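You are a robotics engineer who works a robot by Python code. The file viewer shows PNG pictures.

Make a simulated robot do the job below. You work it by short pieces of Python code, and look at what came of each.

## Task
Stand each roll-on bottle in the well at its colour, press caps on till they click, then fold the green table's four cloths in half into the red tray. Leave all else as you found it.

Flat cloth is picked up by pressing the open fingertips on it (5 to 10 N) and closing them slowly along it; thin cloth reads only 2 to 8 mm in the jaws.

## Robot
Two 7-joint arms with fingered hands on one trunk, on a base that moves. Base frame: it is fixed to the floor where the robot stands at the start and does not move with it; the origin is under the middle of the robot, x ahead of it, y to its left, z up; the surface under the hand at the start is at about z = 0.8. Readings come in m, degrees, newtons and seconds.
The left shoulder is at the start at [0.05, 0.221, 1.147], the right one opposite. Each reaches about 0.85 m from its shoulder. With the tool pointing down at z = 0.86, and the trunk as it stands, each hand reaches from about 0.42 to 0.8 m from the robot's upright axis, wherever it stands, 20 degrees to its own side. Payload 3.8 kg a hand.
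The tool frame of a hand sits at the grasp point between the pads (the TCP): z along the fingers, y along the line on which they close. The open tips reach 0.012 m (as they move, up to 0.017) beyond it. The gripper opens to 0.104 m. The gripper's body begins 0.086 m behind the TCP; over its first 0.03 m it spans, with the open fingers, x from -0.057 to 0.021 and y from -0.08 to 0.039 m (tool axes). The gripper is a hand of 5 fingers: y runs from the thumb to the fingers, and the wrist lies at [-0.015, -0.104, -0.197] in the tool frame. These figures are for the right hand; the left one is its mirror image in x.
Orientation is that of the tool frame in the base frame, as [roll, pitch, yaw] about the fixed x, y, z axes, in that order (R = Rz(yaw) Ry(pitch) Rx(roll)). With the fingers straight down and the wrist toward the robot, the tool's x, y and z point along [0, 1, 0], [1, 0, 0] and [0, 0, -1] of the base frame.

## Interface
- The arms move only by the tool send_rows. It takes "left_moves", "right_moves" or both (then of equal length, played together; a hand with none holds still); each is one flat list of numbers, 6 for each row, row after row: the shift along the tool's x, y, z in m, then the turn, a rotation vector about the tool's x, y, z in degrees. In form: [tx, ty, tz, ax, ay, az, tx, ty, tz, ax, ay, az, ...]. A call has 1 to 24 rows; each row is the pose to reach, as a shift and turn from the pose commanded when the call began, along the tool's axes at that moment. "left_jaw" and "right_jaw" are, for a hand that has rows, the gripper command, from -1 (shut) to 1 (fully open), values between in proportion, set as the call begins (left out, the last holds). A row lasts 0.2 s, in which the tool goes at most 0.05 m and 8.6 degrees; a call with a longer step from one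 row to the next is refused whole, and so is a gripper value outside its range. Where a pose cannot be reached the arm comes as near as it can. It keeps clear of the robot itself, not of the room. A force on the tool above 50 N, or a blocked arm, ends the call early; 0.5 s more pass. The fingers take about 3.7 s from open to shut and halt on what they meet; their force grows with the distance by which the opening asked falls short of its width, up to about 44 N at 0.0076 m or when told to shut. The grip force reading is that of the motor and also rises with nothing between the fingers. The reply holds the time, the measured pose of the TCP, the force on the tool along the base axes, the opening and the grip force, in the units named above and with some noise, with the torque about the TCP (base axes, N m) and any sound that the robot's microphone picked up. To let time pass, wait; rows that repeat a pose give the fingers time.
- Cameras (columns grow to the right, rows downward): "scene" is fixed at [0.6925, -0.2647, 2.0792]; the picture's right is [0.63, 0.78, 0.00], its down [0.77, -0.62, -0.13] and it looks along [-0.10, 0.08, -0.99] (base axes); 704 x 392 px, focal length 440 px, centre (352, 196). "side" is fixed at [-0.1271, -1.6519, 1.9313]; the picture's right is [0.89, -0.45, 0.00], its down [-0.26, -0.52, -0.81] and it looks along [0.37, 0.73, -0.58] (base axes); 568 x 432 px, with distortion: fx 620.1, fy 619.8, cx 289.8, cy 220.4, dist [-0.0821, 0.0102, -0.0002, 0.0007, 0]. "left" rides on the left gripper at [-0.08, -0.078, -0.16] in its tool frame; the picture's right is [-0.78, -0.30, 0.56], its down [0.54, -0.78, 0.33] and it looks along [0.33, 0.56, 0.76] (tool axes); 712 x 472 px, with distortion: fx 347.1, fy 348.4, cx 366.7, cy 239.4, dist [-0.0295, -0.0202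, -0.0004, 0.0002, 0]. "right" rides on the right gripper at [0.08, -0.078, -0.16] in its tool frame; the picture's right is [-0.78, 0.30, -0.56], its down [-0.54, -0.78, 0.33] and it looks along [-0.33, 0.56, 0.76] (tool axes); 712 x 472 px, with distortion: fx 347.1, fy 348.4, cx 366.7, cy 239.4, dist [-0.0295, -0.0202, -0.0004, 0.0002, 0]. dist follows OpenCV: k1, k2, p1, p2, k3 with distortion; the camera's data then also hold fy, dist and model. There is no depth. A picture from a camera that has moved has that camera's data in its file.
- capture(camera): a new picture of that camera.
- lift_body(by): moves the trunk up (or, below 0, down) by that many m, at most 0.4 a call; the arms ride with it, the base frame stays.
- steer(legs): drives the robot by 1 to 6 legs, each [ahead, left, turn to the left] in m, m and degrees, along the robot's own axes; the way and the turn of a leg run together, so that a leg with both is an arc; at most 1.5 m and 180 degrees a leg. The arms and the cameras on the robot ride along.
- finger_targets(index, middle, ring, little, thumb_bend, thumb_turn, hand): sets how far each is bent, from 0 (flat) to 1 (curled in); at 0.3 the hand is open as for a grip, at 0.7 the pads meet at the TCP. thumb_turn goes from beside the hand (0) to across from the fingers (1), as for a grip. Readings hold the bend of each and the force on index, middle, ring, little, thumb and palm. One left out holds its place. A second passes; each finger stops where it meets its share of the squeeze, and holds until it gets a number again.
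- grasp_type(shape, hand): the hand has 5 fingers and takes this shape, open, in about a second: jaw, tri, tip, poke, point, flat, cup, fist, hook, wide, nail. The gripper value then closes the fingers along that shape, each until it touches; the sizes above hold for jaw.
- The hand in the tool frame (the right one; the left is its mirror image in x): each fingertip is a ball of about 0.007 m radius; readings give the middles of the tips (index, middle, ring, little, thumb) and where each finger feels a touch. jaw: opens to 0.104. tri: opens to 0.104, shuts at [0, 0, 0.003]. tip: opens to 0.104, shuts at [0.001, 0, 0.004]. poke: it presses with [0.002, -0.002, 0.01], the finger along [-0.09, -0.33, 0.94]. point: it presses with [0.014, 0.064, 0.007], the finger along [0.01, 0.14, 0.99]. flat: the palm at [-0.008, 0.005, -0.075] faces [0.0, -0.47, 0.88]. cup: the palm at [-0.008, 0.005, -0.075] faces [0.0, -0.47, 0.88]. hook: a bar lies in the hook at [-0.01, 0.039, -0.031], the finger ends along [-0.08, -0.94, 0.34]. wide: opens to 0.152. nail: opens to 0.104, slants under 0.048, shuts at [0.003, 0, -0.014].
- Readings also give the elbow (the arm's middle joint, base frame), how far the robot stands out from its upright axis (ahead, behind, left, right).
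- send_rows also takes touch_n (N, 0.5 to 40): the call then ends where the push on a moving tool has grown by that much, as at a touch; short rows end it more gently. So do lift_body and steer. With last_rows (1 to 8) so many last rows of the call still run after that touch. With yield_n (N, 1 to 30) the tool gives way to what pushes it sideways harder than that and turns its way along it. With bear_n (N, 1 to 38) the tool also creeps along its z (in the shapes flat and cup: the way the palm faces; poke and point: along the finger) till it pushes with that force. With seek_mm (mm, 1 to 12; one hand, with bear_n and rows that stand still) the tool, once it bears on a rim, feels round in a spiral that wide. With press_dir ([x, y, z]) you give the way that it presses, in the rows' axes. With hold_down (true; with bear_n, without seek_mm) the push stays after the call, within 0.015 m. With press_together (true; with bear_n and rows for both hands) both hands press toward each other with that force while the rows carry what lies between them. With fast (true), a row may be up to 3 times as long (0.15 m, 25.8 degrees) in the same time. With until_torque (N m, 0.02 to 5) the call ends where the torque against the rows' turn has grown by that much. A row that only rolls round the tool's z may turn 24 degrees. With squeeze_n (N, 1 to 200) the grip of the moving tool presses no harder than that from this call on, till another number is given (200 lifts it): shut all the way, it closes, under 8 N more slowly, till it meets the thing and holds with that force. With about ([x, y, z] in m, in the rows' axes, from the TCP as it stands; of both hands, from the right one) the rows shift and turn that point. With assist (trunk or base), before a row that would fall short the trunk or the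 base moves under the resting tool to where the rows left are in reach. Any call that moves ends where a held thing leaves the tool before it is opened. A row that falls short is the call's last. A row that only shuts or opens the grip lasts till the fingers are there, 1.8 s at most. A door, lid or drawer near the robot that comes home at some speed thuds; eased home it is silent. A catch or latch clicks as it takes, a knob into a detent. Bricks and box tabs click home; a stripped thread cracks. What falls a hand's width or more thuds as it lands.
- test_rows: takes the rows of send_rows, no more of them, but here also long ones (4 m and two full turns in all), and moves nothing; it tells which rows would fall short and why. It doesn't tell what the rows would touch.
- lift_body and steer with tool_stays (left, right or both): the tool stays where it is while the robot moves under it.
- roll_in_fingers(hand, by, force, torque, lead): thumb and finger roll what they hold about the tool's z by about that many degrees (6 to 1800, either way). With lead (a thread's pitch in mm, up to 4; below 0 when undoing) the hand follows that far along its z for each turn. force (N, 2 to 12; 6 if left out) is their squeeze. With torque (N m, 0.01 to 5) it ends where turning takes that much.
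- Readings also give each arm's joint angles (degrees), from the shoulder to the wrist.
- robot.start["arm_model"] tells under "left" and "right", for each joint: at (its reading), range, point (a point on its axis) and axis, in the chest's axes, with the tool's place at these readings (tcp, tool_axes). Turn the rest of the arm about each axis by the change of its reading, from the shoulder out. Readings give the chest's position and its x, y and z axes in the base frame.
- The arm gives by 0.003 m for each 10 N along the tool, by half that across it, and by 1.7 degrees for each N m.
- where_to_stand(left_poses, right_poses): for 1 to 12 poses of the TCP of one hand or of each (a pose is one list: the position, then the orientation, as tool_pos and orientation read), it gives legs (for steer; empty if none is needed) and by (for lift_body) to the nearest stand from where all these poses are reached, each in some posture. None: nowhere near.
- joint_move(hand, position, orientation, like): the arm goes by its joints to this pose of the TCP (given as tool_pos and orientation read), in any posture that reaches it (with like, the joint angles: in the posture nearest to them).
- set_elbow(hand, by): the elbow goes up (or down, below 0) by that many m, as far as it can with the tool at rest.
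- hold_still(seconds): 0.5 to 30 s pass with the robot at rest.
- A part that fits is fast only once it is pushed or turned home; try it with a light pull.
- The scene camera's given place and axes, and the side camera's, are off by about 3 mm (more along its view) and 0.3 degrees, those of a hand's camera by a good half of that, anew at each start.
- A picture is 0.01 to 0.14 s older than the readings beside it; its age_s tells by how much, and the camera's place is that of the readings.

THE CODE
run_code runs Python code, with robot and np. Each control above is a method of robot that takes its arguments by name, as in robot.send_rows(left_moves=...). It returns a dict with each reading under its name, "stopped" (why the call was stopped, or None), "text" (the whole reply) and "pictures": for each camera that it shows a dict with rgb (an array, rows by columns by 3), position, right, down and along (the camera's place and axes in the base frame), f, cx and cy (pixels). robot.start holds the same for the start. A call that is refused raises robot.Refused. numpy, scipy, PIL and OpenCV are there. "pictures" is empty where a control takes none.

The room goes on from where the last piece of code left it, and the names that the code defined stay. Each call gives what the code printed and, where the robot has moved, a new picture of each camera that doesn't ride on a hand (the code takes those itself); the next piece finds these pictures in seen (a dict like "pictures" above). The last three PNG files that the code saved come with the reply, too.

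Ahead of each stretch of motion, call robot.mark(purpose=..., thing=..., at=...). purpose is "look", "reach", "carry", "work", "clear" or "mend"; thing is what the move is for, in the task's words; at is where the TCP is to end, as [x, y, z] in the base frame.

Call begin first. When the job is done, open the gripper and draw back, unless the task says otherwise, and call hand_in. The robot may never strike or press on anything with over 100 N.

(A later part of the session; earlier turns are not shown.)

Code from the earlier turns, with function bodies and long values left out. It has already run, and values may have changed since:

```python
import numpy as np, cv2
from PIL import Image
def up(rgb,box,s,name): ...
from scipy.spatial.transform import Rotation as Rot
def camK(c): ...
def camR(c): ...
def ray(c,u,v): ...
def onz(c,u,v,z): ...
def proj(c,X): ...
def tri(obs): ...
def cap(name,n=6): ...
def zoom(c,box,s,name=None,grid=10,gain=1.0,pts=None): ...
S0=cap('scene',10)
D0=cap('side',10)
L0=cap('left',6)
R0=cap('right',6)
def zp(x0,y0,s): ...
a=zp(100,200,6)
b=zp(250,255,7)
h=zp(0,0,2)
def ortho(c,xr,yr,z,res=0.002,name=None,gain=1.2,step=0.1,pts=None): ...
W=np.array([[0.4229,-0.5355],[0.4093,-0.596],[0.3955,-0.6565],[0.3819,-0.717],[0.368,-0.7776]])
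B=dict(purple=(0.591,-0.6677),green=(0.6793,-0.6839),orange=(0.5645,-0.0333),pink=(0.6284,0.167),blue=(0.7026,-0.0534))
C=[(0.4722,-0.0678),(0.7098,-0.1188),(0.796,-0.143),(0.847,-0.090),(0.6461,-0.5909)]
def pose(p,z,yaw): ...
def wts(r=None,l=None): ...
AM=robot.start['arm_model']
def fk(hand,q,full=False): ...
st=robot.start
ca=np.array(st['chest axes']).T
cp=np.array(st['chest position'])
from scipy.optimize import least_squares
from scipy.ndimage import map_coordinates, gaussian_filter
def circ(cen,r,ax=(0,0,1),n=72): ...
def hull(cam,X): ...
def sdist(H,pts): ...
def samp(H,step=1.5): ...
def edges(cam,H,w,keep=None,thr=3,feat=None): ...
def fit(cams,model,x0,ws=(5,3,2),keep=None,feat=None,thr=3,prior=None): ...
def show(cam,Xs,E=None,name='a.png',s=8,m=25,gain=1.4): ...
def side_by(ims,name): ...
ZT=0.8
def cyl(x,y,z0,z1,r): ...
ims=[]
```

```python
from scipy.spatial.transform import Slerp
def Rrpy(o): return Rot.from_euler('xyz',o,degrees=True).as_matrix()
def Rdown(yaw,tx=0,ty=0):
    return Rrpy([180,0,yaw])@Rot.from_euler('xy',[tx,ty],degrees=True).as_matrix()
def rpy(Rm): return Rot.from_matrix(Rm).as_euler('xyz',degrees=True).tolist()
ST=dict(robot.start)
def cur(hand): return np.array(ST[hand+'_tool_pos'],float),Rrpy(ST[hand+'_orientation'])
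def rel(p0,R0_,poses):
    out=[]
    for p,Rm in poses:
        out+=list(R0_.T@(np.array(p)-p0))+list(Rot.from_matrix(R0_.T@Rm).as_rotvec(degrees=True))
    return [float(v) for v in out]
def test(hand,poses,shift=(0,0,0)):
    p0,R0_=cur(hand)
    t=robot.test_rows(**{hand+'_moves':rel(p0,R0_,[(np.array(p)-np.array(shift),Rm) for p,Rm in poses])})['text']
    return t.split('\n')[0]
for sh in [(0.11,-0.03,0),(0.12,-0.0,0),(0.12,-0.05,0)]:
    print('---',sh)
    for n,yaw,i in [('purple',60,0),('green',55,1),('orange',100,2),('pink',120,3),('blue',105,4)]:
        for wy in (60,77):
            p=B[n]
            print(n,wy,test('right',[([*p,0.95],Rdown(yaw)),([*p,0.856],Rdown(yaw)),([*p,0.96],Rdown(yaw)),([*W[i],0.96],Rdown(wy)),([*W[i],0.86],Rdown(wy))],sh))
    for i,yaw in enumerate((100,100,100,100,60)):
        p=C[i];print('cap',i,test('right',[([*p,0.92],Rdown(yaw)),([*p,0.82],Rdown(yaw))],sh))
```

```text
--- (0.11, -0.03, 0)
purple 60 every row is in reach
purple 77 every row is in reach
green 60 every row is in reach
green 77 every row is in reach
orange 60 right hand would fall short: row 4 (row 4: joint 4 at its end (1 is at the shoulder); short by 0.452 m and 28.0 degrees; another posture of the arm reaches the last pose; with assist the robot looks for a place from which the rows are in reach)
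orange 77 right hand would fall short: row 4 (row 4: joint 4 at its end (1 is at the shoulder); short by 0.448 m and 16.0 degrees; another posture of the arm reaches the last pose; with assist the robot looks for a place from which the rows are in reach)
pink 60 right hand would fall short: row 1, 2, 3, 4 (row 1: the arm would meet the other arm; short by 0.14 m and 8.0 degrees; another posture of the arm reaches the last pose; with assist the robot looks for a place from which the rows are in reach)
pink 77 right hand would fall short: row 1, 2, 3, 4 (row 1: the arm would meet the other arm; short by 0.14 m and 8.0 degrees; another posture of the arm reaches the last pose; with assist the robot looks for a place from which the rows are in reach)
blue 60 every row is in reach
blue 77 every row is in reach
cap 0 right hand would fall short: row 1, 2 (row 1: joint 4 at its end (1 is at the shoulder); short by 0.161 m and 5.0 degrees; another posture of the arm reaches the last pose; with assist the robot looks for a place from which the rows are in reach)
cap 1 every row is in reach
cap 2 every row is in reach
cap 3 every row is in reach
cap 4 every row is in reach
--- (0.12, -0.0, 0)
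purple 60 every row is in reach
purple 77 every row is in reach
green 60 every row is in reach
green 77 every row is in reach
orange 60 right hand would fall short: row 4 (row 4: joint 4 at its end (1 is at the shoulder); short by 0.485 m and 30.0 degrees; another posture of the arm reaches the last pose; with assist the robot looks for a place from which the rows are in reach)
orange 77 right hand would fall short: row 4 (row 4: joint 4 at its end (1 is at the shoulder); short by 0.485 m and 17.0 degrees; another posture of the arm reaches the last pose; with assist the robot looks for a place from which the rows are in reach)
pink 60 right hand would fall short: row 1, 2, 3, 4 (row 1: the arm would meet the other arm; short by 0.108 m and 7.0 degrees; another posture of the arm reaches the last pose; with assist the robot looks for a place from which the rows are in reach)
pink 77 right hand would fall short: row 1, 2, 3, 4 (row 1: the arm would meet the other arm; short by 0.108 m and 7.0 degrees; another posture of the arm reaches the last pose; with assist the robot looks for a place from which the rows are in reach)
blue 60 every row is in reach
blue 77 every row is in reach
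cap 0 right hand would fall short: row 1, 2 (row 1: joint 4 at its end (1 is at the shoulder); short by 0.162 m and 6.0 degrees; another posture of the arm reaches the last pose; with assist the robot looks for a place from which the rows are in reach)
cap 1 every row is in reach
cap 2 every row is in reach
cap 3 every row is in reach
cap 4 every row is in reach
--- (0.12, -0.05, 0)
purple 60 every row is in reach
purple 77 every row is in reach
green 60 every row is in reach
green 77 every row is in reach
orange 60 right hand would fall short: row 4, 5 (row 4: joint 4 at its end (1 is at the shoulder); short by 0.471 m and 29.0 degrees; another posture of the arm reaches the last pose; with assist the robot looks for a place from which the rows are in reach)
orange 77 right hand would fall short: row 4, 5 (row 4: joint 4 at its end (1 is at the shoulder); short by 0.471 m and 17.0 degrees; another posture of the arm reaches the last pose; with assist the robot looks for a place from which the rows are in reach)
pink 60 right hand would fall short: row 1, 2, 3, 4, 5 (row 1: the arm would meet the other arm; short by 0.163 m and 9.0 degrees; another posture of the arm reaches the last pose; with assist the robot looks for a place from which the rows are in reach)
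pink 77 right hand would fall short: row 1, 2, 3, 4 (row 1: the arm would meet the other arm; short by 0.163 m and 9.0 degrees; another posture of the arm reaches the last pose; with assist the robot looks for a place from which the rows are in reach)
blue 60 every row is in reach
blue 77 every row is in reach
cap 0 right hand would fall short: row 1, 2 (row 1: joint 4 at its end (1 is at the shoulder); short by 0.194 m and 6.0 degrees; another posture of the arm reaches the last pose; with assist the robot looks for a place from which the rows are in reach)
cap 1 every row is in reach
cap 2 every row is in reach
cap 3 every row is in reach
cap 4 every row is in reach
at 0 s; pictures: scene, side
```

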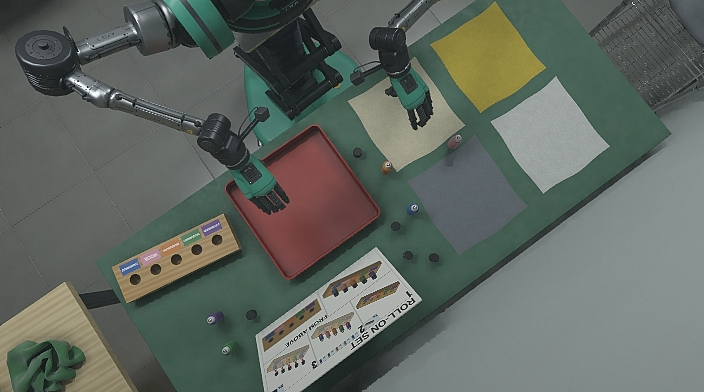

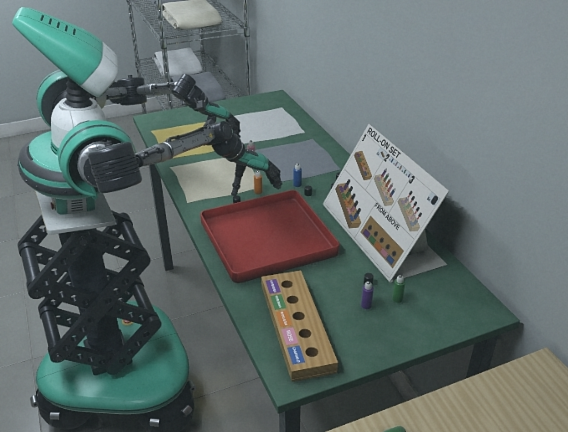

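```python
CMD={}
def upd(o):
    for k,v in o.items():
        if k not in('pictures',): ST[k]=v
    return o
def sync(hand=None):
    for h_ in (['left','right'] if hand is None else [hand]): CMD[h_]=cur(h_)
def brief(o,hands=('right',)):
    s='t=%.1f stopped=%s'%(o['time'],o['stopped'])
    for h_ in hands:
        s+='\n %s pos %s ori %s F %s T %s gap %.4f grip %.1f ff %s elbow %s'%(h_,np.array(o[h_+'_tool_pos']),np.round(o[h_+'_orientation'],1),o[h_+'_force'],o[h_+'_torque'],o[h_+'_finger_gap'],o[h_+'_gripper_force'],o[h_+'_finger forces'],o[h_+'_elbow'])
    known=('time','left_','right_','trunk','robot x','stands out','chest','stopped')
    ex=[l for l in o['text'].split('\n') if not l.startswith(known)]
    print(s+('\n  '+' | '.join(ex) if ex else ''))
def dense(start,wps,r=0.06):
    Pp=[np.array(start[0],float)]+[np.array(w[0],float) for w in wps]
    Rr=[start[1]]+[w[1] for w in wps]
    n=len(Pp); Ls=[np.linalg.norm(Pp[i+1]-Pp[i]) for i in range(n-1)]
    def at(s):
        i=min(int(s),n-2);f=s-i
        dv=Rot.from_matrix(Rr[i].T@Rr[i+1]).as_rotvec()
        return Pp[i]*(1-f)+Pp[i+1]*f, Rr[i]@Rot.from_rotvec(dv*f).as_matrix()
    out=[];s0=0
    for i in range(1,n):
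        ri=wps[i-1][2] if len(wps[i-1])>2 else r
        if i<n-1 and ri>0 and Ls[i-1]>1e-4 and Ls[i]>1e-4:
            fa=min(ri/Ls[i-1],0.5 if i>1 else 0.9, i-s0); fb=min(ri/Ls[i],0.5 if i<n-2 else 0.9)
        else: fa=fb=0
        out+=[at(s) for s in np.linspace(s0,i-fa,30)]
        if fa>0:
            A,Bq=at(i-fa),at(i+fb)
            va=Rot.from_matrix(Rr[i].T@A[1]).as_rotvec();vb=Rot.from_matrix(Rr[i].T@Bq[1]).as_rotvec()
            for t in np.linspace(0,1,30):
                out.append(((1-t)**2*A[0]+2*t*(1-t)*Pp[i]+t*t*Bq[0], Rr[i]@Rot.from_rotvec((1-t)**2*va+t*t*vb).as_matrix()))
        s0=i+fb
    return out
def cost(Dn,step,astep=8.0):
    ds=[0]+[max(np.linalg.norm(Dn[i+1][0]-Dn[i][0])/step,np.degrees(Rot.from_matrix(Dn[i][1].T@Dn[i+1][1]).magnitude())/astep) for i in range(len(Dn)-1)]
    return np.cumsum(ds)
def profile(Ltot,n=None,ease=(True,True)):
    def wts_(n):
        w=np.ones(n)
        if ease[0] and n>2: w[0]=0.55
        if ease[1] and n>2: w[-1]=0.35; 
        if ease[1] and n>3: w[-2]=0.7
        return w
    if n is None:
        n=1
        while wts_(n).sum()<Ltot: n+=1
    w=wts_(n); return np.cumsum(w)/w.sum()
def resample(Dn,S,fr):
    out=[]
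    for f in fr:
        s=f*S[-1]; j=int(np.clip(np.searchsorted(S,s),1,len(S)-1)); t=0 if S[j]-S[j-1]<1e-12 else (s-S[j-1])/(S[j]-S[j-1])
        dv=Rot.from_matrix(Dn[j-1][1].T@Dn[j][1]).as_rotvec()
        out.append((Dn[j-1][0]*(1-t)+Dn[j][0]*t,Dn[j-1][1]@Rot.from_rotvec(dv*t).as_matrix()))
    out[-1]=Dn[-1]; return out
def plan(paths,step=0.047,n=None,ease=(True,True),r=0.06):
    Dn={h_:dense(CMD[h_],w,r) for h_,w in paths.items()}; S={h_:cost(Dn[h_],step) for h_ in Dn}
    fr=profile(max(s[-1] for s in S.values()),n,ease)
    return {h_:resample(Dn[h_],S[h_],fr) for h_ in Dn}
def jawv(gap): return float(np.clip(2*gap/0.104-1,-1,1))
def play(PL,jaw=None,check=True,quiet=False,**kw):
    N=len(next(iter(PL.values())));o=None
    for i0 in range(0,N,24):
        args={h_+'_moves':rel(*CMD[h_],PL[h_][i0:i0+24]) for h_ in PL}
        if check:
            t=robot.test_rows(**args)['text']
            if 'fall short' in t: print('NOT SENT:',t); return None
        if jaw and i0==0:
            for h_,v in jaw.items(): args[h_+'_jaw']=v
        o=upd(robot.send_rows(**args,**kw))
        if o['stopped'] or 'bear_n' in kw or 'yield_n' in kw:
            for h_ in PL: sync(h_)
            if o['stopped']: break
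        else:
            for h_ in PL: CMD[h_]=PL[h_][i0:i0+24][-1]
    if not quiet: brief(o,tuple(PL))
    return o
def go(hand,wps,gap=None,step=0.047,n=None,ease=(True,True),r=0.06,**kw):
    return play(plan({hand:wps},step,n,ease,r),None if gap is None else {hand:jawv(gap)},**kw)
def mark(pu,th,at): robot.mark(purpose=pu,thing=th,at=[round(float(v),3) for v in at])
mark('reach','purple roll-on bottle',[0.552,-0.315,1.013])
o=upd(robot.steer(legs=[[0.12,0,0]]));print(o['text'])
o=upd(robot.grasp_type(shape='tri',hand='right'));print(o['text']);sync()
```

```text
time: 2.0
left_tool_pos: [0.606, 0.0759, 0.9709]
left_orientation: [-179.7, -0.4, 90.5]
left_force: [0.4, 0.1, 0.1]
left_torque: [-0.01, 0.06, -0.02]
left_finger_gap: 0.1037
left_gripper_force: 0.1
left_shape: jaw
left_bend: [0.3, 0.3, 0.3, 0.3, 0.3, 0.97]
left_finger forces: [0.0, 0.1, 0.0, 0.1, 0.0, 0.0]
left_fingertips: [[-0.006, 0.0587, 0.0039], [0.0114, 0.0582, 0.0038], [0.0279, 0.0598, 0.0003], [0.0425, 0.0573, -0.019], [0.0009, -0.0599, 0.0019]]
left_joint angles: [74.4, 38.6, -61.9, 121.3, 44.0, -98.7, 67.4]
left_elbow: [0.3999, 0.3831, 1.0618]
right_tool_pos: [0.5528, -0.3143, 1.0125]
right_orientation: [-179.4, 0.1, 89.9]
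right_force: [0.2, 0.0, -0.1]
right_torque: [0.01, 0.01, 0.0]
right_finger_gap: 0.1037
right_gripper_force: 0.0
right_shape: jaw
right_bend: [0.3, 0.3, 0.3, 0.3, 0.3, 0.97]
right_finger forces: [0.0, 0.0, 0.1, 0.0, 0.1, 0.0]
right_fingertips: [[0.0063, 0.0567, 0.003], [-0.0108, 0.0593, 0.0041], [-0.0286, 0.0587, -0.0001], [-0.0423, 0.0573, -0.0193], [-0.0004, -0.0594, 0.0021]]
right_joint angles: [23.0, 116.2, -11.1, 132.5, 86.1, -48.7, 46.6]
right_elbow: [0.167, -0.486, 1.2741]
trunk travel left (down, up): [-0.225, 0.231]
robot x, y, heading: [0.1219, 0.0011, -0.1]
stands out: [0.56, 0.35, 0.45, 0.56]
chest position: [0.1318, -0.0, 1.1524]
chest axes: [[0.9899, 0.0001, -0.1418], [-0.0001, 1.0, 0.0001], [0.1418, 0.0, 0.9899]]
time: 3.0
left_tool_pos: [0.6051, 0.076, 0.9717]
left_orientation: [-179.8, -0.4, 90.5]
left_force: [0.1, 0.0, -0.1]
left_torque: [0.0, 0.0, -0.01]
left_finger_gap: 0.1037
left_gripper_force: 0.0
left_shape: jaw
left_bend: [0.3, 0.3, 0.3, 0.3, 0.3, 0.97]
left_finger forces: [0.1, 0.0, 0.1, 0.0, 0.0, 0.1]
left_fingertips: [[-0.006, 0.0587, 0.0039], [0.0114, 0.0582, 0.0038], [0.0279, 0.0598, 0.0003], [0.0425, 0.0573, -0.019], [0.0009, -0.0599, 0.0019]]
left_joint angles: [74.4, 38.6, -61.9, 121.3, 44.1, -98.7, 67.4]
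left_elbow: [0.3999, 0.3831, 1.0618]
right_tool_pos: [0.5518, -0.3143, 1.0129]
right_orientation: [-179.5, 0.1, 89.9]
right_force: [0.1, 0.0, 0.0]
right_torque: [0.0, 0.02, 0.0]
right_finger_gap: 0.1022
right_gripper_force: 0.0
right_shape: tri
right_bend: [0.31, 0.3, 0.94, 0.92, 0.3, 0.97]
right_finger forces: [0.0, 0.1, 0.1, 0.0, 0.0, 0.0]
right_fingertips: [[0.0076, 0.0577, 0.0025], [-0.0094, 0.0588, 0.0035], [-0.026, -0.0072, -0.0531], [-0.0355, -0.0091, -0.0569], [-0.0004, -0.0594, 0.0021]]
right_joint angles: [23.0, 116.2, -11.1, 132.5, 86.1, -48.7, 46.6]
right_elbow: [0.1659, -0.486, 1.2739]
trunk travel left (down, up): [-0.225, 0.231]
robot x, y, heading: [0.1218, 0.0011, -0.1]
stands out: [0.56, 0.35, 0.45, 0.56]
chest position: [0.1307, -0.0001, 1.1523]
chest axes: [[0.99, 0.0001, -0.1408], [-0.0001, 1.0, 0.0001], [0.1408, -0.0001, 0.99]]
at 3 s; pictures: scene, side
```

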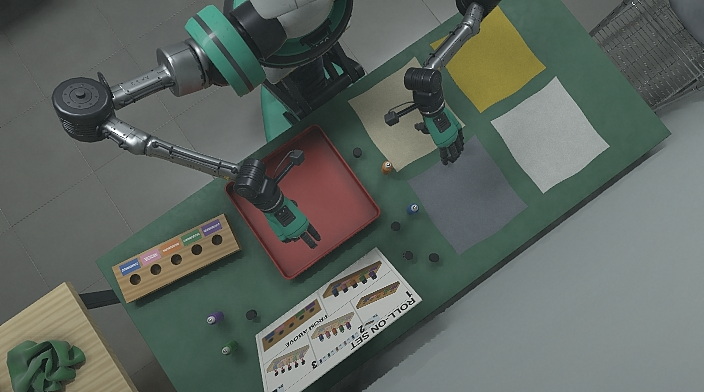

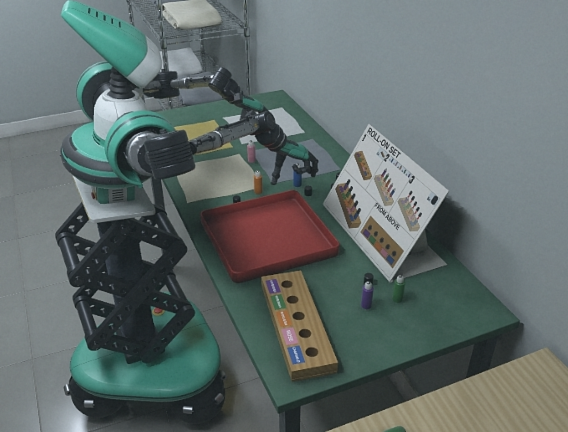

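```python
R1=cap('right',4); L1=cap('left',4); S1=cap('scene',6); D1=cap('side',6)
p=B['purple']
mark('reach','purple roll-on bottle',[*p,0.925])
PL=plan({'right':[([0.575,-0.58,0.985],Rdown(68)),([*p,0.925],Rdown(60))],'left':[([0.58,0.43,1.0],Rdown(105))]})
o=play(PL,{'right':jawv(0.056)})
print(CMD['right'][0],o['right_fingertips'])
R2=cap('right',4)
zoom(R2,(0,0,712,472),2,'a.png',grid=50,gain=1.3);zoom(R1,(0,0,712,472),2,'b.png',grid=50,gain=1.3)
```

```text
t=6.0 stopped=None
 right pos [ 0.5913 -0.6677  0.9261] ori [-179.8   -0.1   59.9] F [0.2, 0.1, 0.0] T [-0.01, 0.02, -0.02] gap 0.0545 grip 0.1 ff [0.0, 0.1, 0.1, 0.0, 0.1, 0.0] elbow [0.1889, -0.5132, 1.174]
 left pos [0.5804 0.43   0.9994] ori [-179.7   -0.1  105. ] F [0.0, -0.2, 0.0] T [0.02, 0.0, 0.01] gap 0.1037 grip 0.0 ff [0.0, 0.0, 0.0, 0.0, 0.0, 0.1] elbow [0.1619, 0.5131, 1.1759]
  left joints allow a turn about the tool's z of: [130.0, -60.0] | right joints allow a turn about the tool's z of: [110.0, -60.0]
[ 0.591  -0.6677  0.925 ] [[0.0077, 0.0344, 0.0042], [-0.0096, 0.0341, 0.0029], [-0.0241, -0.0068, -0.0548], [-0.0368, -0.0082, -0.0619], [0.0008, -0.0348, 0.0028]]
at 6 s; pictures: scene, side, a.png, b.png
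```

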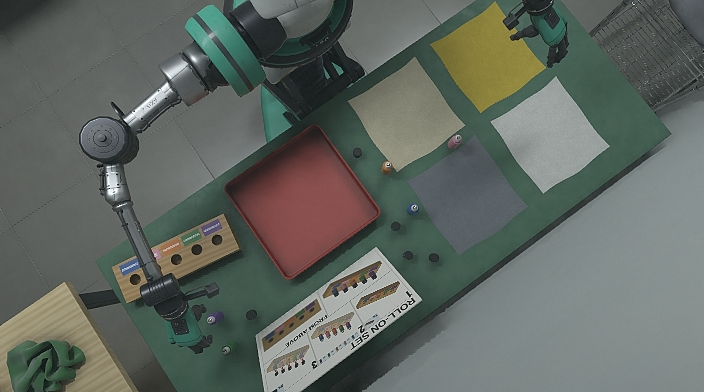

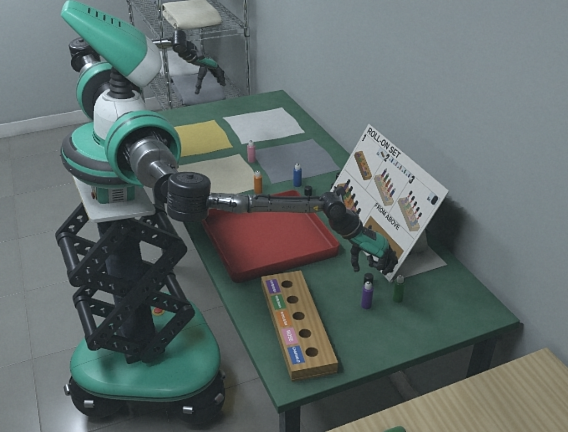

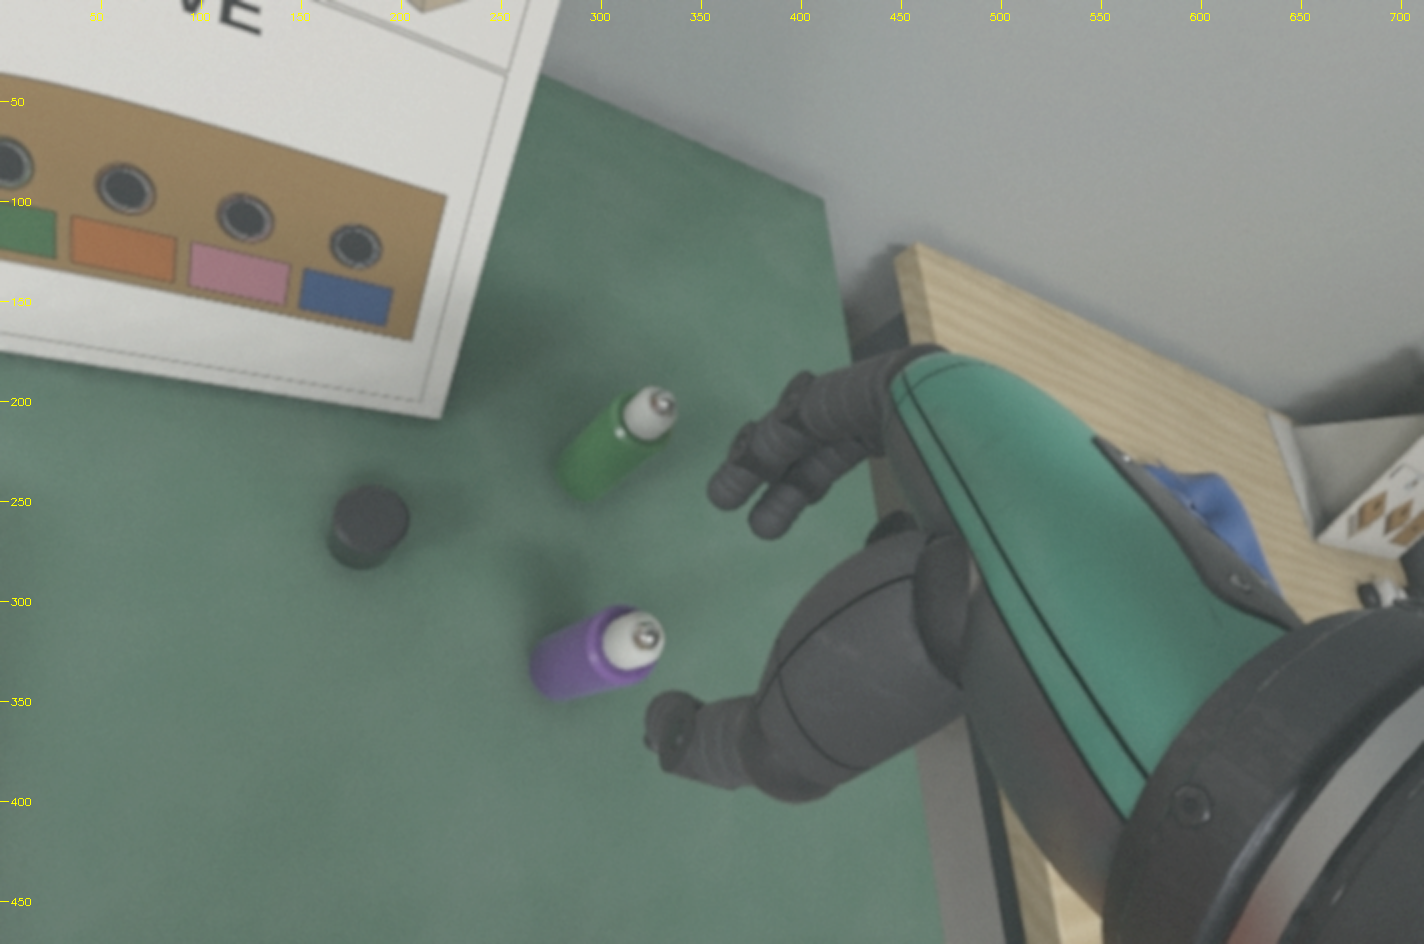

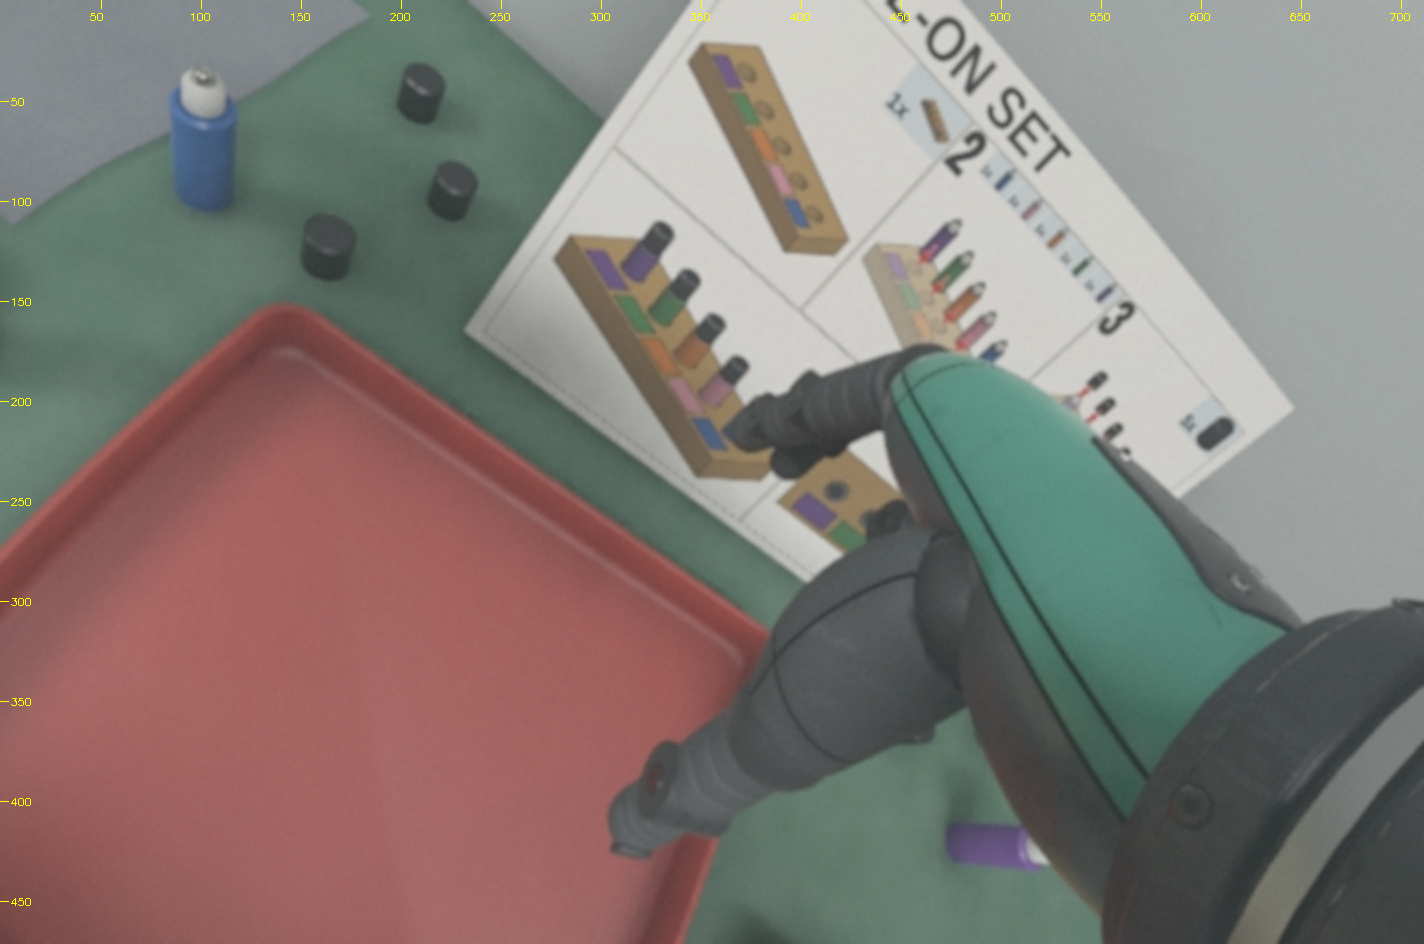

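```python
def tips(hand='right'):
    p,Rm=cur(hand); return p+np.array(ST[hand+'_fingertips'])@Rm.T
def sphere(cen,r,cam):
    d=np.array(cen)-cam['position']; return circ(cen,r,d/np.linalg.norm(d),36)
T=tips()
FE=dict(purple=lambda I:I[...,2]*.6+I[...,0]*.4-I[...,1],green=lambda I:I[...,1]-I[...,2]*.7-I[...,0]*.3,orange=lambda I:I[...,0]-I[...,2],pink=lambda I:I[...,0]-I[...,1],blue=lambda I:I[...,2]-I[...,0]*.5-I[...,1]*.5)
m=lambda x:cyl(x[0],x[1],x[2],x[2]+0.063,0.0136)
x,E,r=fit([R2],lambda x:m([x[0],x[1],0.8]),[*B['purple']],ws=(8,4,2),feat=FE['purple']);print(x,r)
x3,E3,r=fit([R2],m,[*x,0.8],ws=(3,2),feat=FE['purple']);print(x3,r)
print('ball',onz(R2,*h(646,636),0.881),onz(R2,*h(662,403),0.881))
xc,Ec,r=fit([R2],lambda x:cyl(x[0],x[1],.8,.826,.0123),[*C[4]],ws=(8,4,2));print('cap',xc,r)
show(R2,[m([*x,.8])]+[sphere(T[i],0.007,R2) for i in (0,1,4)],E[0],'a.png')
print('ball tri',*tri([(R2,*h(646,636)),(S0,*a(660,721)),(D0,*b(829,194))]))
print('card corner',*tri([(R2,*h(441,419)),(S0,*a(932,815)),(D0,*b(980,190))]),onz(R2,*h(441,419),0.803))
print('card corner L',*tri([(R1,*h(464,330)),(R0,*h(553,215))]),onz(R1,*h(464,330),0.803))
print('cap2',*tri([(R1,*h(329,231)),(R0,*h(445,122))]),'cap3',*tri([(R1,*h(455,176)),(R0,*h(541,87))]))
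```

```text
[ 0.5904 -0.6685] 0.1995020225917005
[ 0.5904 -0.6687  0.7994] 0.20643514986817468
ball [ 0.5902 -0.667   0.881 ] [ 0.6759 -0.6827  0.881 ]
cap [ 0.6435 -0.5924] 0.2636789693735665
ball tri [ 0.5907 -0.6676  0.8807] [0.6, 0.3, 0.9]
card corner [ 0.6976 -0.6205  0.8027] [2.2, 0.8, 1.6] [ 0.6951 -0.6206  0.803 ]
card corner L [ 0.7223 -0.1998  0.7966] [0.1, 0.1] [ 0.7181 -0.2002  0.803 ]
cap2 [ 0.7192 -0.1148  0.8077] [0.3, 0.3] cap3 [ 0.8089 -0.1405  0.8054] [0.1, 0.1]
at 6 s; pictures: a.png
```

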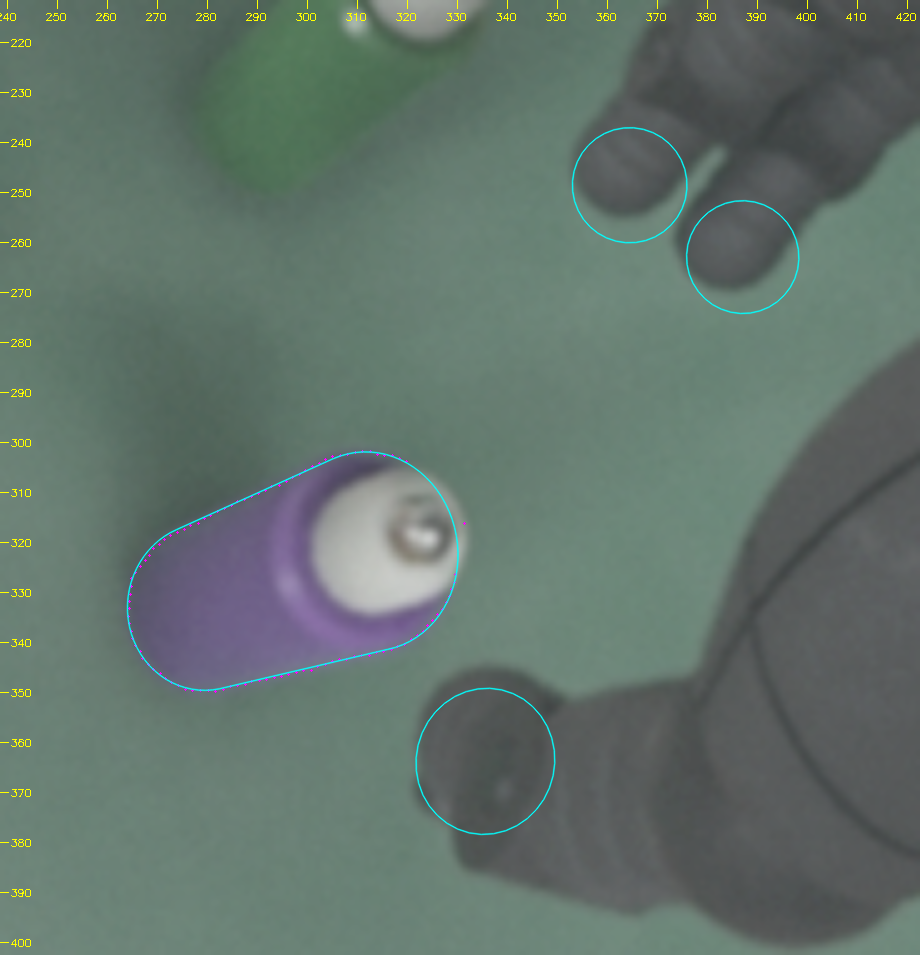

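```python
def hcap(hand='right',n=4):
    c=cap(hand,n)
    if hand in COFF: c['position']=c['position']+COFF[hand][0]*c['right']+COFF[hand][1]*c['down']+COFF[hand][2]*c['along']
    return c
COFF={'right':(0.0008,0.0022,0.0)}
def hold(hand,jaw=None,n=1,**kw):
    return play({hand:[CMD[hand]]*n},None if jaw is None else {hand:jaw},check=False,**kw)
def find_bottle(cam,name,guess):
    x,E,r=fit([cam],lambda x:cyl(x[0],x[1],0.8,0.863,0.0136),[*guess],ws=(8,4,2),feat=FE[name]); return x,E,r
R2=hcap()
x,E,r=find_bottle(R2,'purple',B['purple']);print(x,r)
Rm=CMD['right'][1]
tgt=np.array([*x,0.857])-Rm@np.array([-0.0005,0.001,0])
mark('reach','purple roll-on bottle',tgt)
o=go('right',[([*tgt[:2],0.9],Rm),(tgt,Rm)],step=0.03,r=0.01)
Ra=hcap()
o=hold('right',-1,squeeze_n=12);print(o['right_fingertips'])
Rb=hcap()
box=(260,220,460,400)
side_by([zoom(Ra,box,4,gain=1.4),zoom(Rb,box,4,gain=1.4)],'a.png')
```

```text
[ 0.5882 -0.6693] 0.15908747434008305
t=7.3 stopped=None
 right pos [ 0.5883 -0.6684  0.8583] ori [-179.8   -0.2   59.9] F [0.2, 0.0, 0.3] T [0.02, 0.04, 0.0] gap 0.0545 grip 0.0 ff [0.1, 0.0, 0.0, 0.0, 0.0, 0.1] elbow [0.1962, -0.5131, 1.1472]
  right joints allow a turn about the tool's z of: [110.0, -60.0]
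t=9.6 stopped=None
 right pos [ 0.5881 -0.6681  0.858 ] ori [-179.8   -0.1   59.9] F [0.1, 0.1, 0.1] T [0.0, 0.02, -0.01] gap 0.0232 grip 9.0 ff [2.9, 3.8, 0.0, 0.0, 6.4, 0.1] elbow [0.1959, -0.513, 1.148]
  right joints allow a turn about the tool's z of: [110.0, -60.0]
[[0.0079, 0.019, 0.0038], [-0.0092, 0.0182, 0.0031], [-0.025, -0.0073, -0.0589], [-0.0357, -0.0072, -0.0647], [0.0002, -0.0181, 0.003]]
at 10 s; pictures: scene, side, a.png
```

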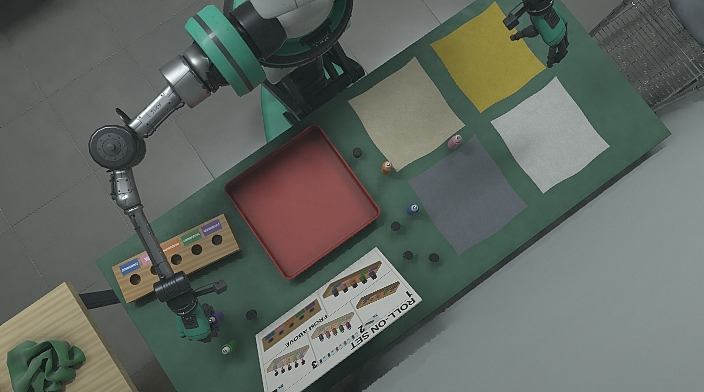

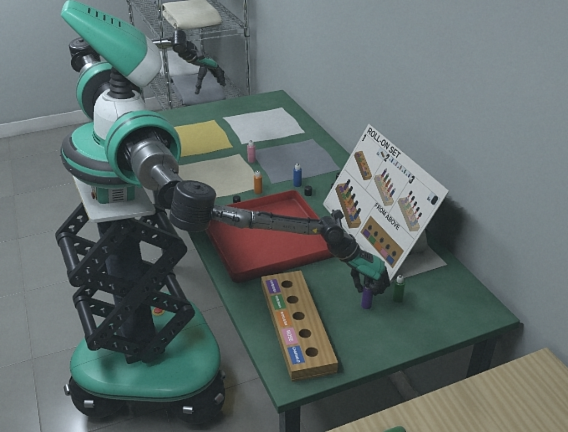

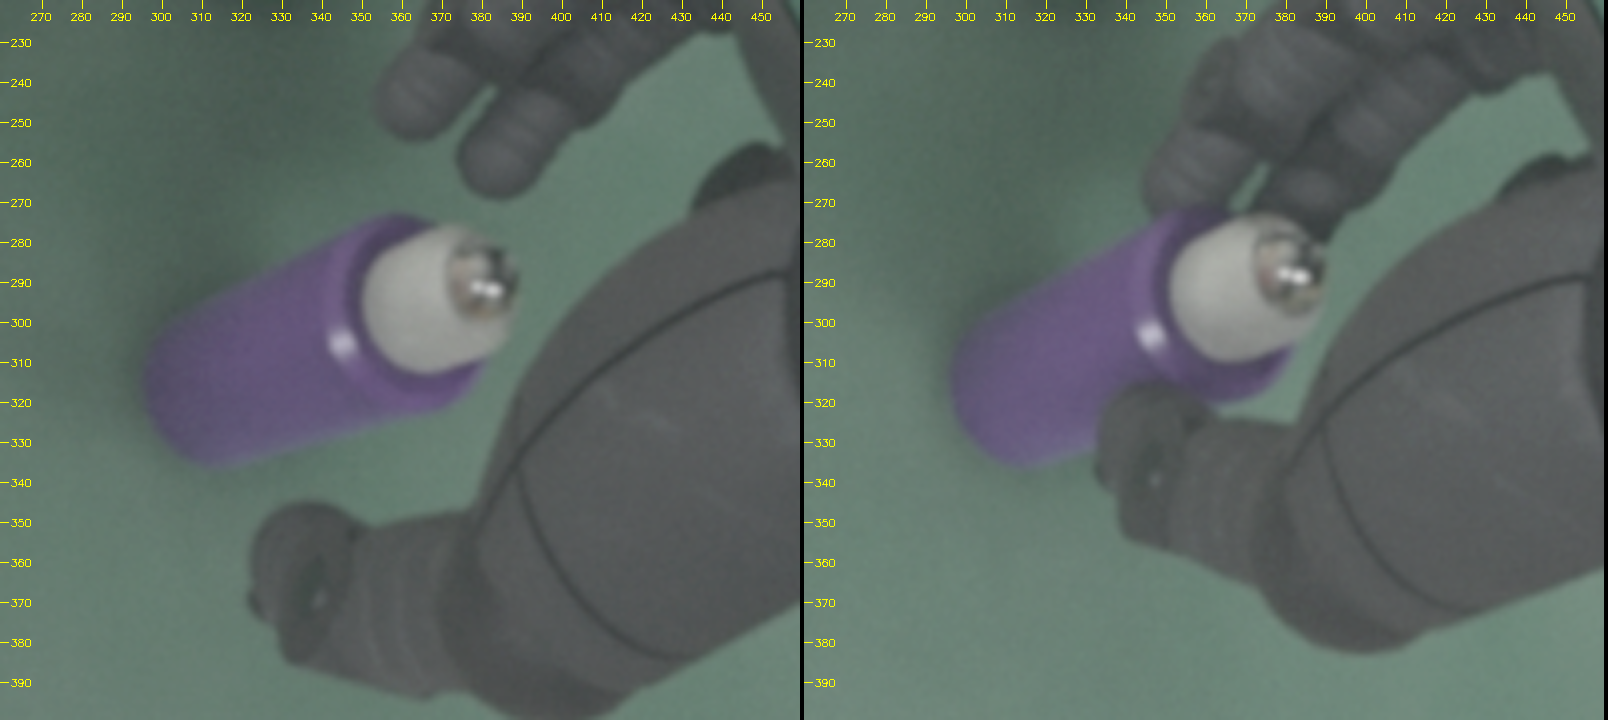

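```python
p0=CMD['right'][0]; Rm=Rdown(60)
mark('carry','purple roll-on bottle',[*W[0],0.865])
o=go('right',[([p0[0],p0[1],0.955],Rm,0.05),([*W[0],0.96],Rm,0.02),([*W[0],0.935],Rm)])
Rc=hcap(); Dc=cap('side',6)
zoom(Rc,(150,150,500,450),3,'a.png',gain=1.3,pts=proj(Rc,np.vstack([circ([*w,0.839],0.015) for w in W[:3]])))
zoom(Dc,(240,200,340,310),8,'b.png',gain=1.3)
```

```text
t=12.4 stopped=None
 right pos [ 0.4227 -0.5362  0.9354] ori [-179.9    0.1   60.1] F [0.3, 0.0, -0.6] T [-0.01, 0.04, -0.01] gap 0.0210 grip 12.5 ff [5.0, 5.3, 0.0, 0.0, 9.5, 0.1] elbow [0.0559, -0.435, 1.313]
  right joints allow a turn about the tool's z of: [130.0, 0.0]
at 12 s; pictures: scene, side, a.png, b.png
```

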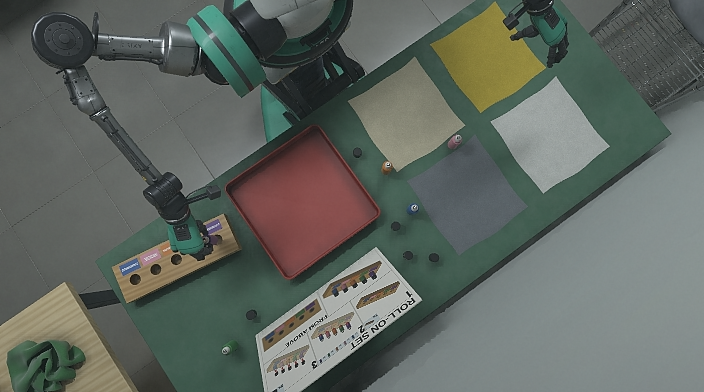

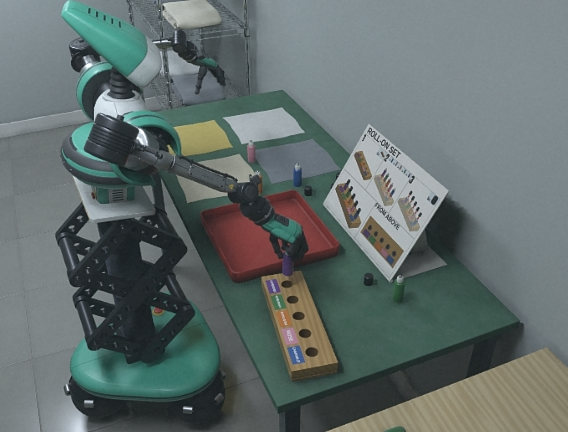

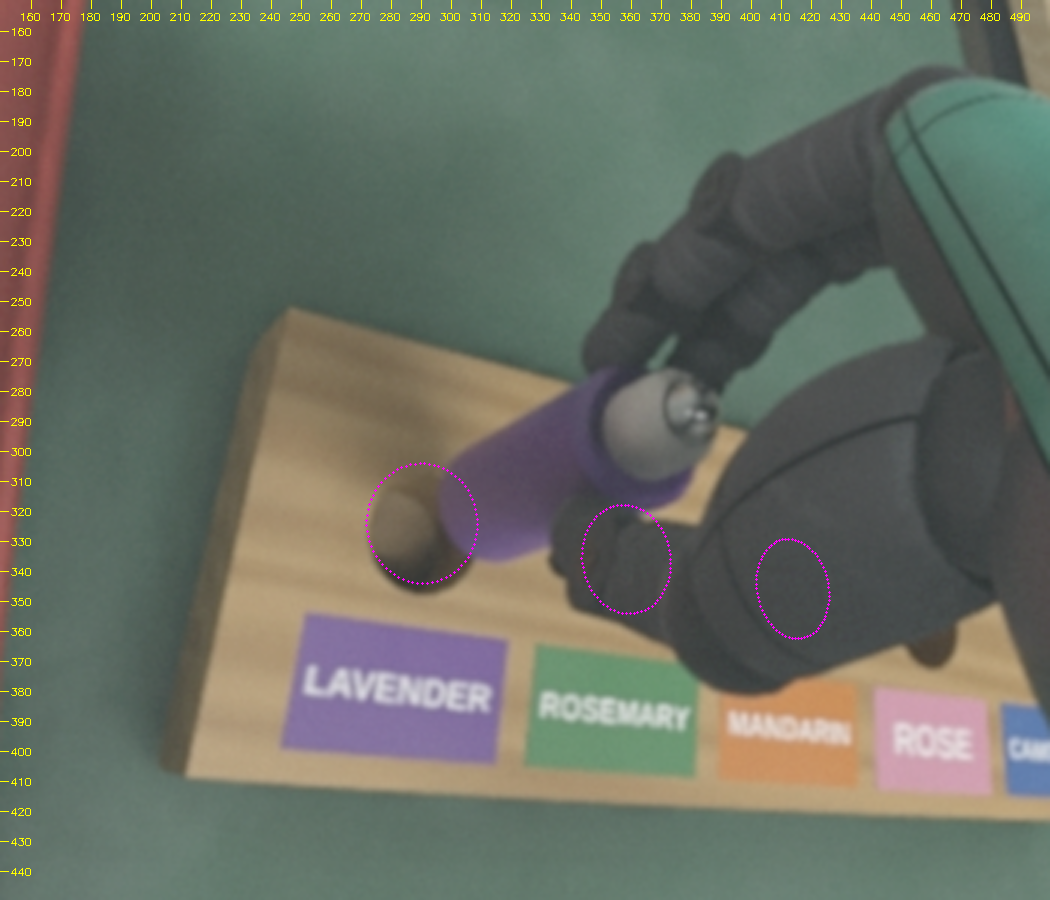

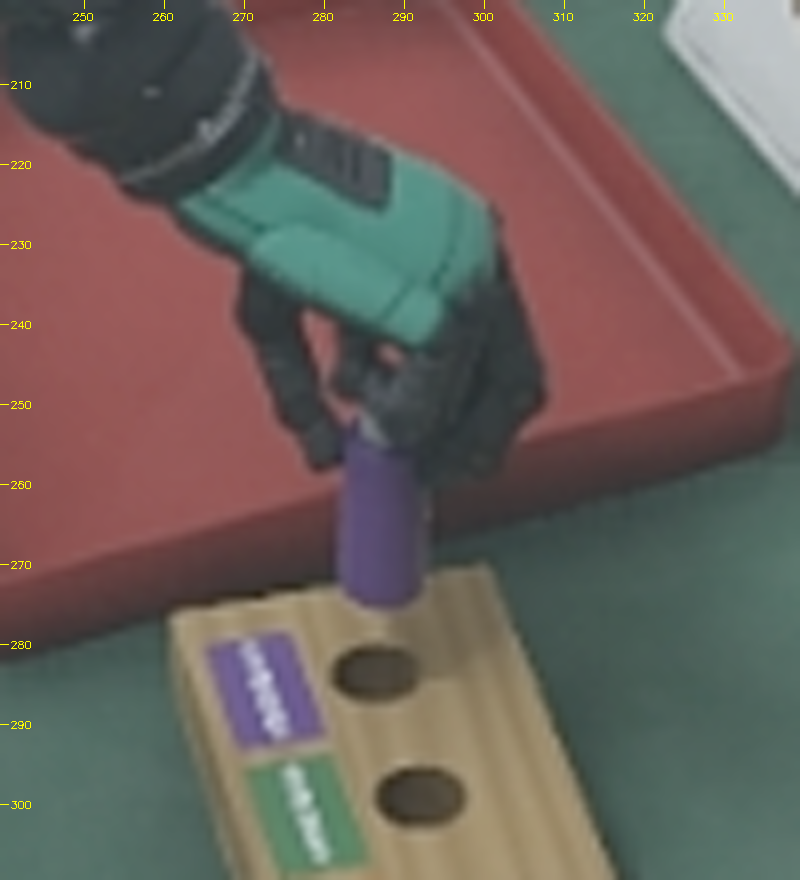

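```python
def bmodel(x,zb,hh=0.063,r=0.0136):
    ax=np.array([x[2],x[3],hh]);ax=ax/np.linalg.norm(ax); b0=np.array([x[0],x[1],zb])
    return np.vstack([circ(b0,r,ax),circ(b0+ax*hh,r,ax)])
def held_bottle(cam,name,zb,hand='right'):
    p,Rm=cur(hand); th=proj(cam,tips(hand)[4])[0]
    ball=proj(cam,[p[0],p[1],zb+0.075])[0]
    keep=lambda e,n:np.linalg.norm(e-th)>17 and np.linalg.norm(e-ball)>22
    return fit([cam],lambda x:bmodel(x,zb),[p[0],p[1],0,0],ws=(6,3,2),feat=FE[name],keep=keep,thr=2)
def find_well(cam,guess,Xb,z=0.839):
    Hb=hull(cam,Xb)
    keep=lambda e,n:sdist(Hb,e[None])[0]>3
    return fit([cam],lambda x:circ([x[0],x[1],z],0.015),[*guess],ws=(6,3,2),keep=keep,feat=lambda I:-I.mean(-1),thr=3)
zb=cur('right')[0][2]-0.058
xb,Eb,r=held_bottle(Rc,'purple',zb);print('bottle',xb,r)
xw,Ew,r=find_well(Rc,W[0],bmodel(xb,zb));print('well',xw,r)
i1=show(Rc,[bmodel(xb,zb),circ([*xw,0.839],0.015)],np.vstack([Eb[0],Ew[0]]),None,s=6)
xs,Es,r=fit([Dc],lambda x:bmodel([x[0],x[1],0,0],zb),xb[:2],ws=(3,2),feat=FE['purple'],keep=lambda e,n:e[1]>260,thr=2);print('side',xs,r)
i2=show(Dc,[bmodel([*xs,0,0],zb),circ([*W[0],0.839],0.015)],Es[0],None,s=10,m=10)
side_by([i1,i2],'a.png')
print(xw-xb[:2], np.array([0.4232,-0.5361])-xs)
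```

```text
bottle [ 0.4219 -0.5369  0.0023  0.0013] 0.16162605598157853
well [ 0.4201 -0.5359] 0.07569265920206897
side [ 0.4258 -0.5349] 0.13035151852258342
[-0.0018  0.001 ] [-0.0026 -0.0012]
at 12 s; pictures: a.png
```

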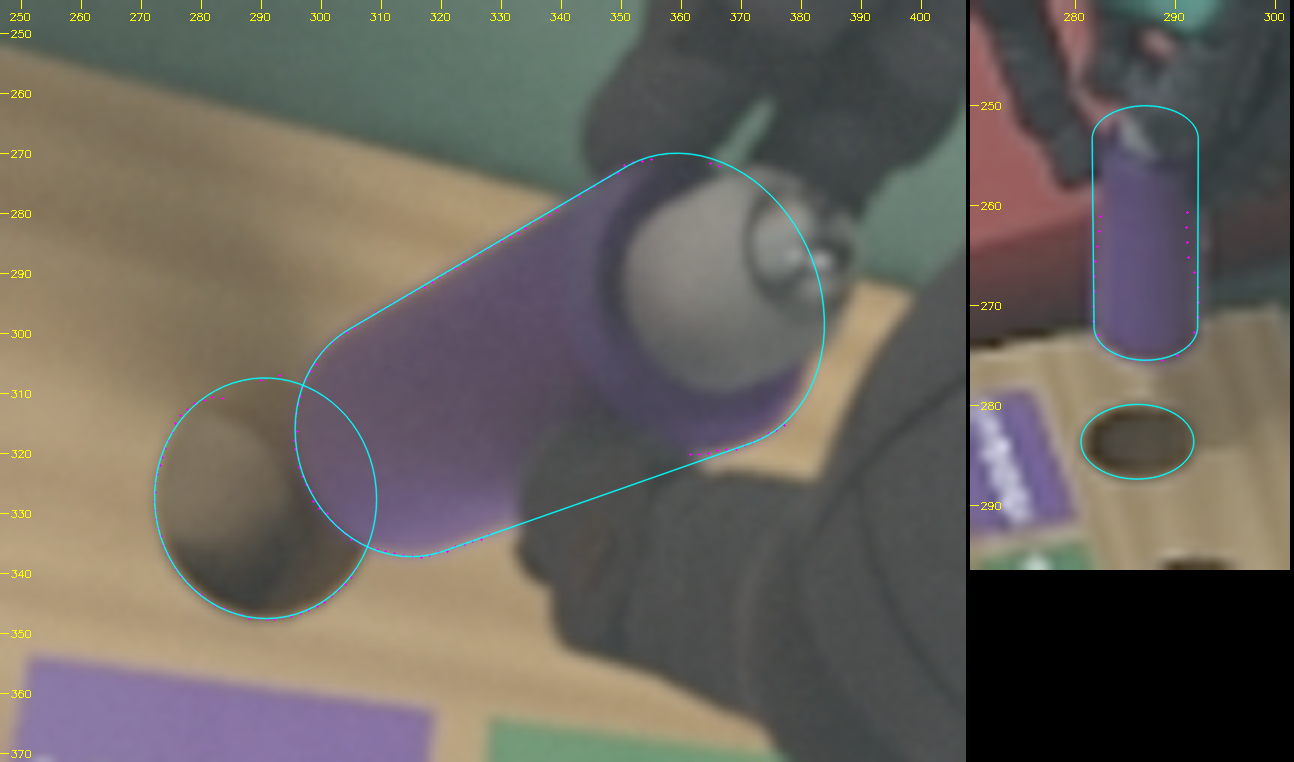

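```python
def insert(name,xb,zb,xw,ktilt=0.7,zend=0.800,tn=3):
    p,Rm=CMD['right']
    ax=np.array([xb[2],xb[3],0.063]);ax/=np.linalg.norm(ax)
    Rt=Rot.from_rotvec(np.cross(ax,[0,0,1])*ktilt).as_matrix()
    foot=np.array([xb[0],xb[1],zb]); off=Rt@(p-foot); Rn=Rt@Rm
    wp=lambda z:(np.array([*xw,z])+off,Rn)
    mark('carry',name+' roll-on bottle',wp(0.806)[0])
    o=go('right',[wp(0.848)],step=0.02,n=3,quiet=True)
    o=go('right',[wp(zend)],step=0.005,ease=(False,False),touch_n=tn)
    print('foot z',o['right_tool_pos'][2]-off[2]); return o
o=insert('purple',xb,zb,xw)
Rd=hcap();Dd=cap('side',4)
side_by([zoom(Rd,(250,220,450,400),4,gain=1.4),zoom(Dd,(250,220,330,310),8,gain=1.3)],'a.png')
```

```text
t=15.8 stopped=stopped in row 10 (right hand): the force on the tool changed by as much as was asked; the commanded pose now lies on the row's line, as far along as the tool got
 right pos [ 0.4199 -0.536   0.8704] ori [178.9  -1.3  60.3] F [0.1, -0.2, 0.3] T [0.01, 0.03, -0.01] gap 0.0210 grip 12.0 ff [5.2, 5.6, 0.0, 0.0, 10.2, 0.0] elbow [0.0559, -0.465, 1.2629]
  right joints allow a turn about the tool's z of: [130.0, -10.0]
foot z 0.8127797102898594
at 16 s; pictures: scene, side, a.png
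```

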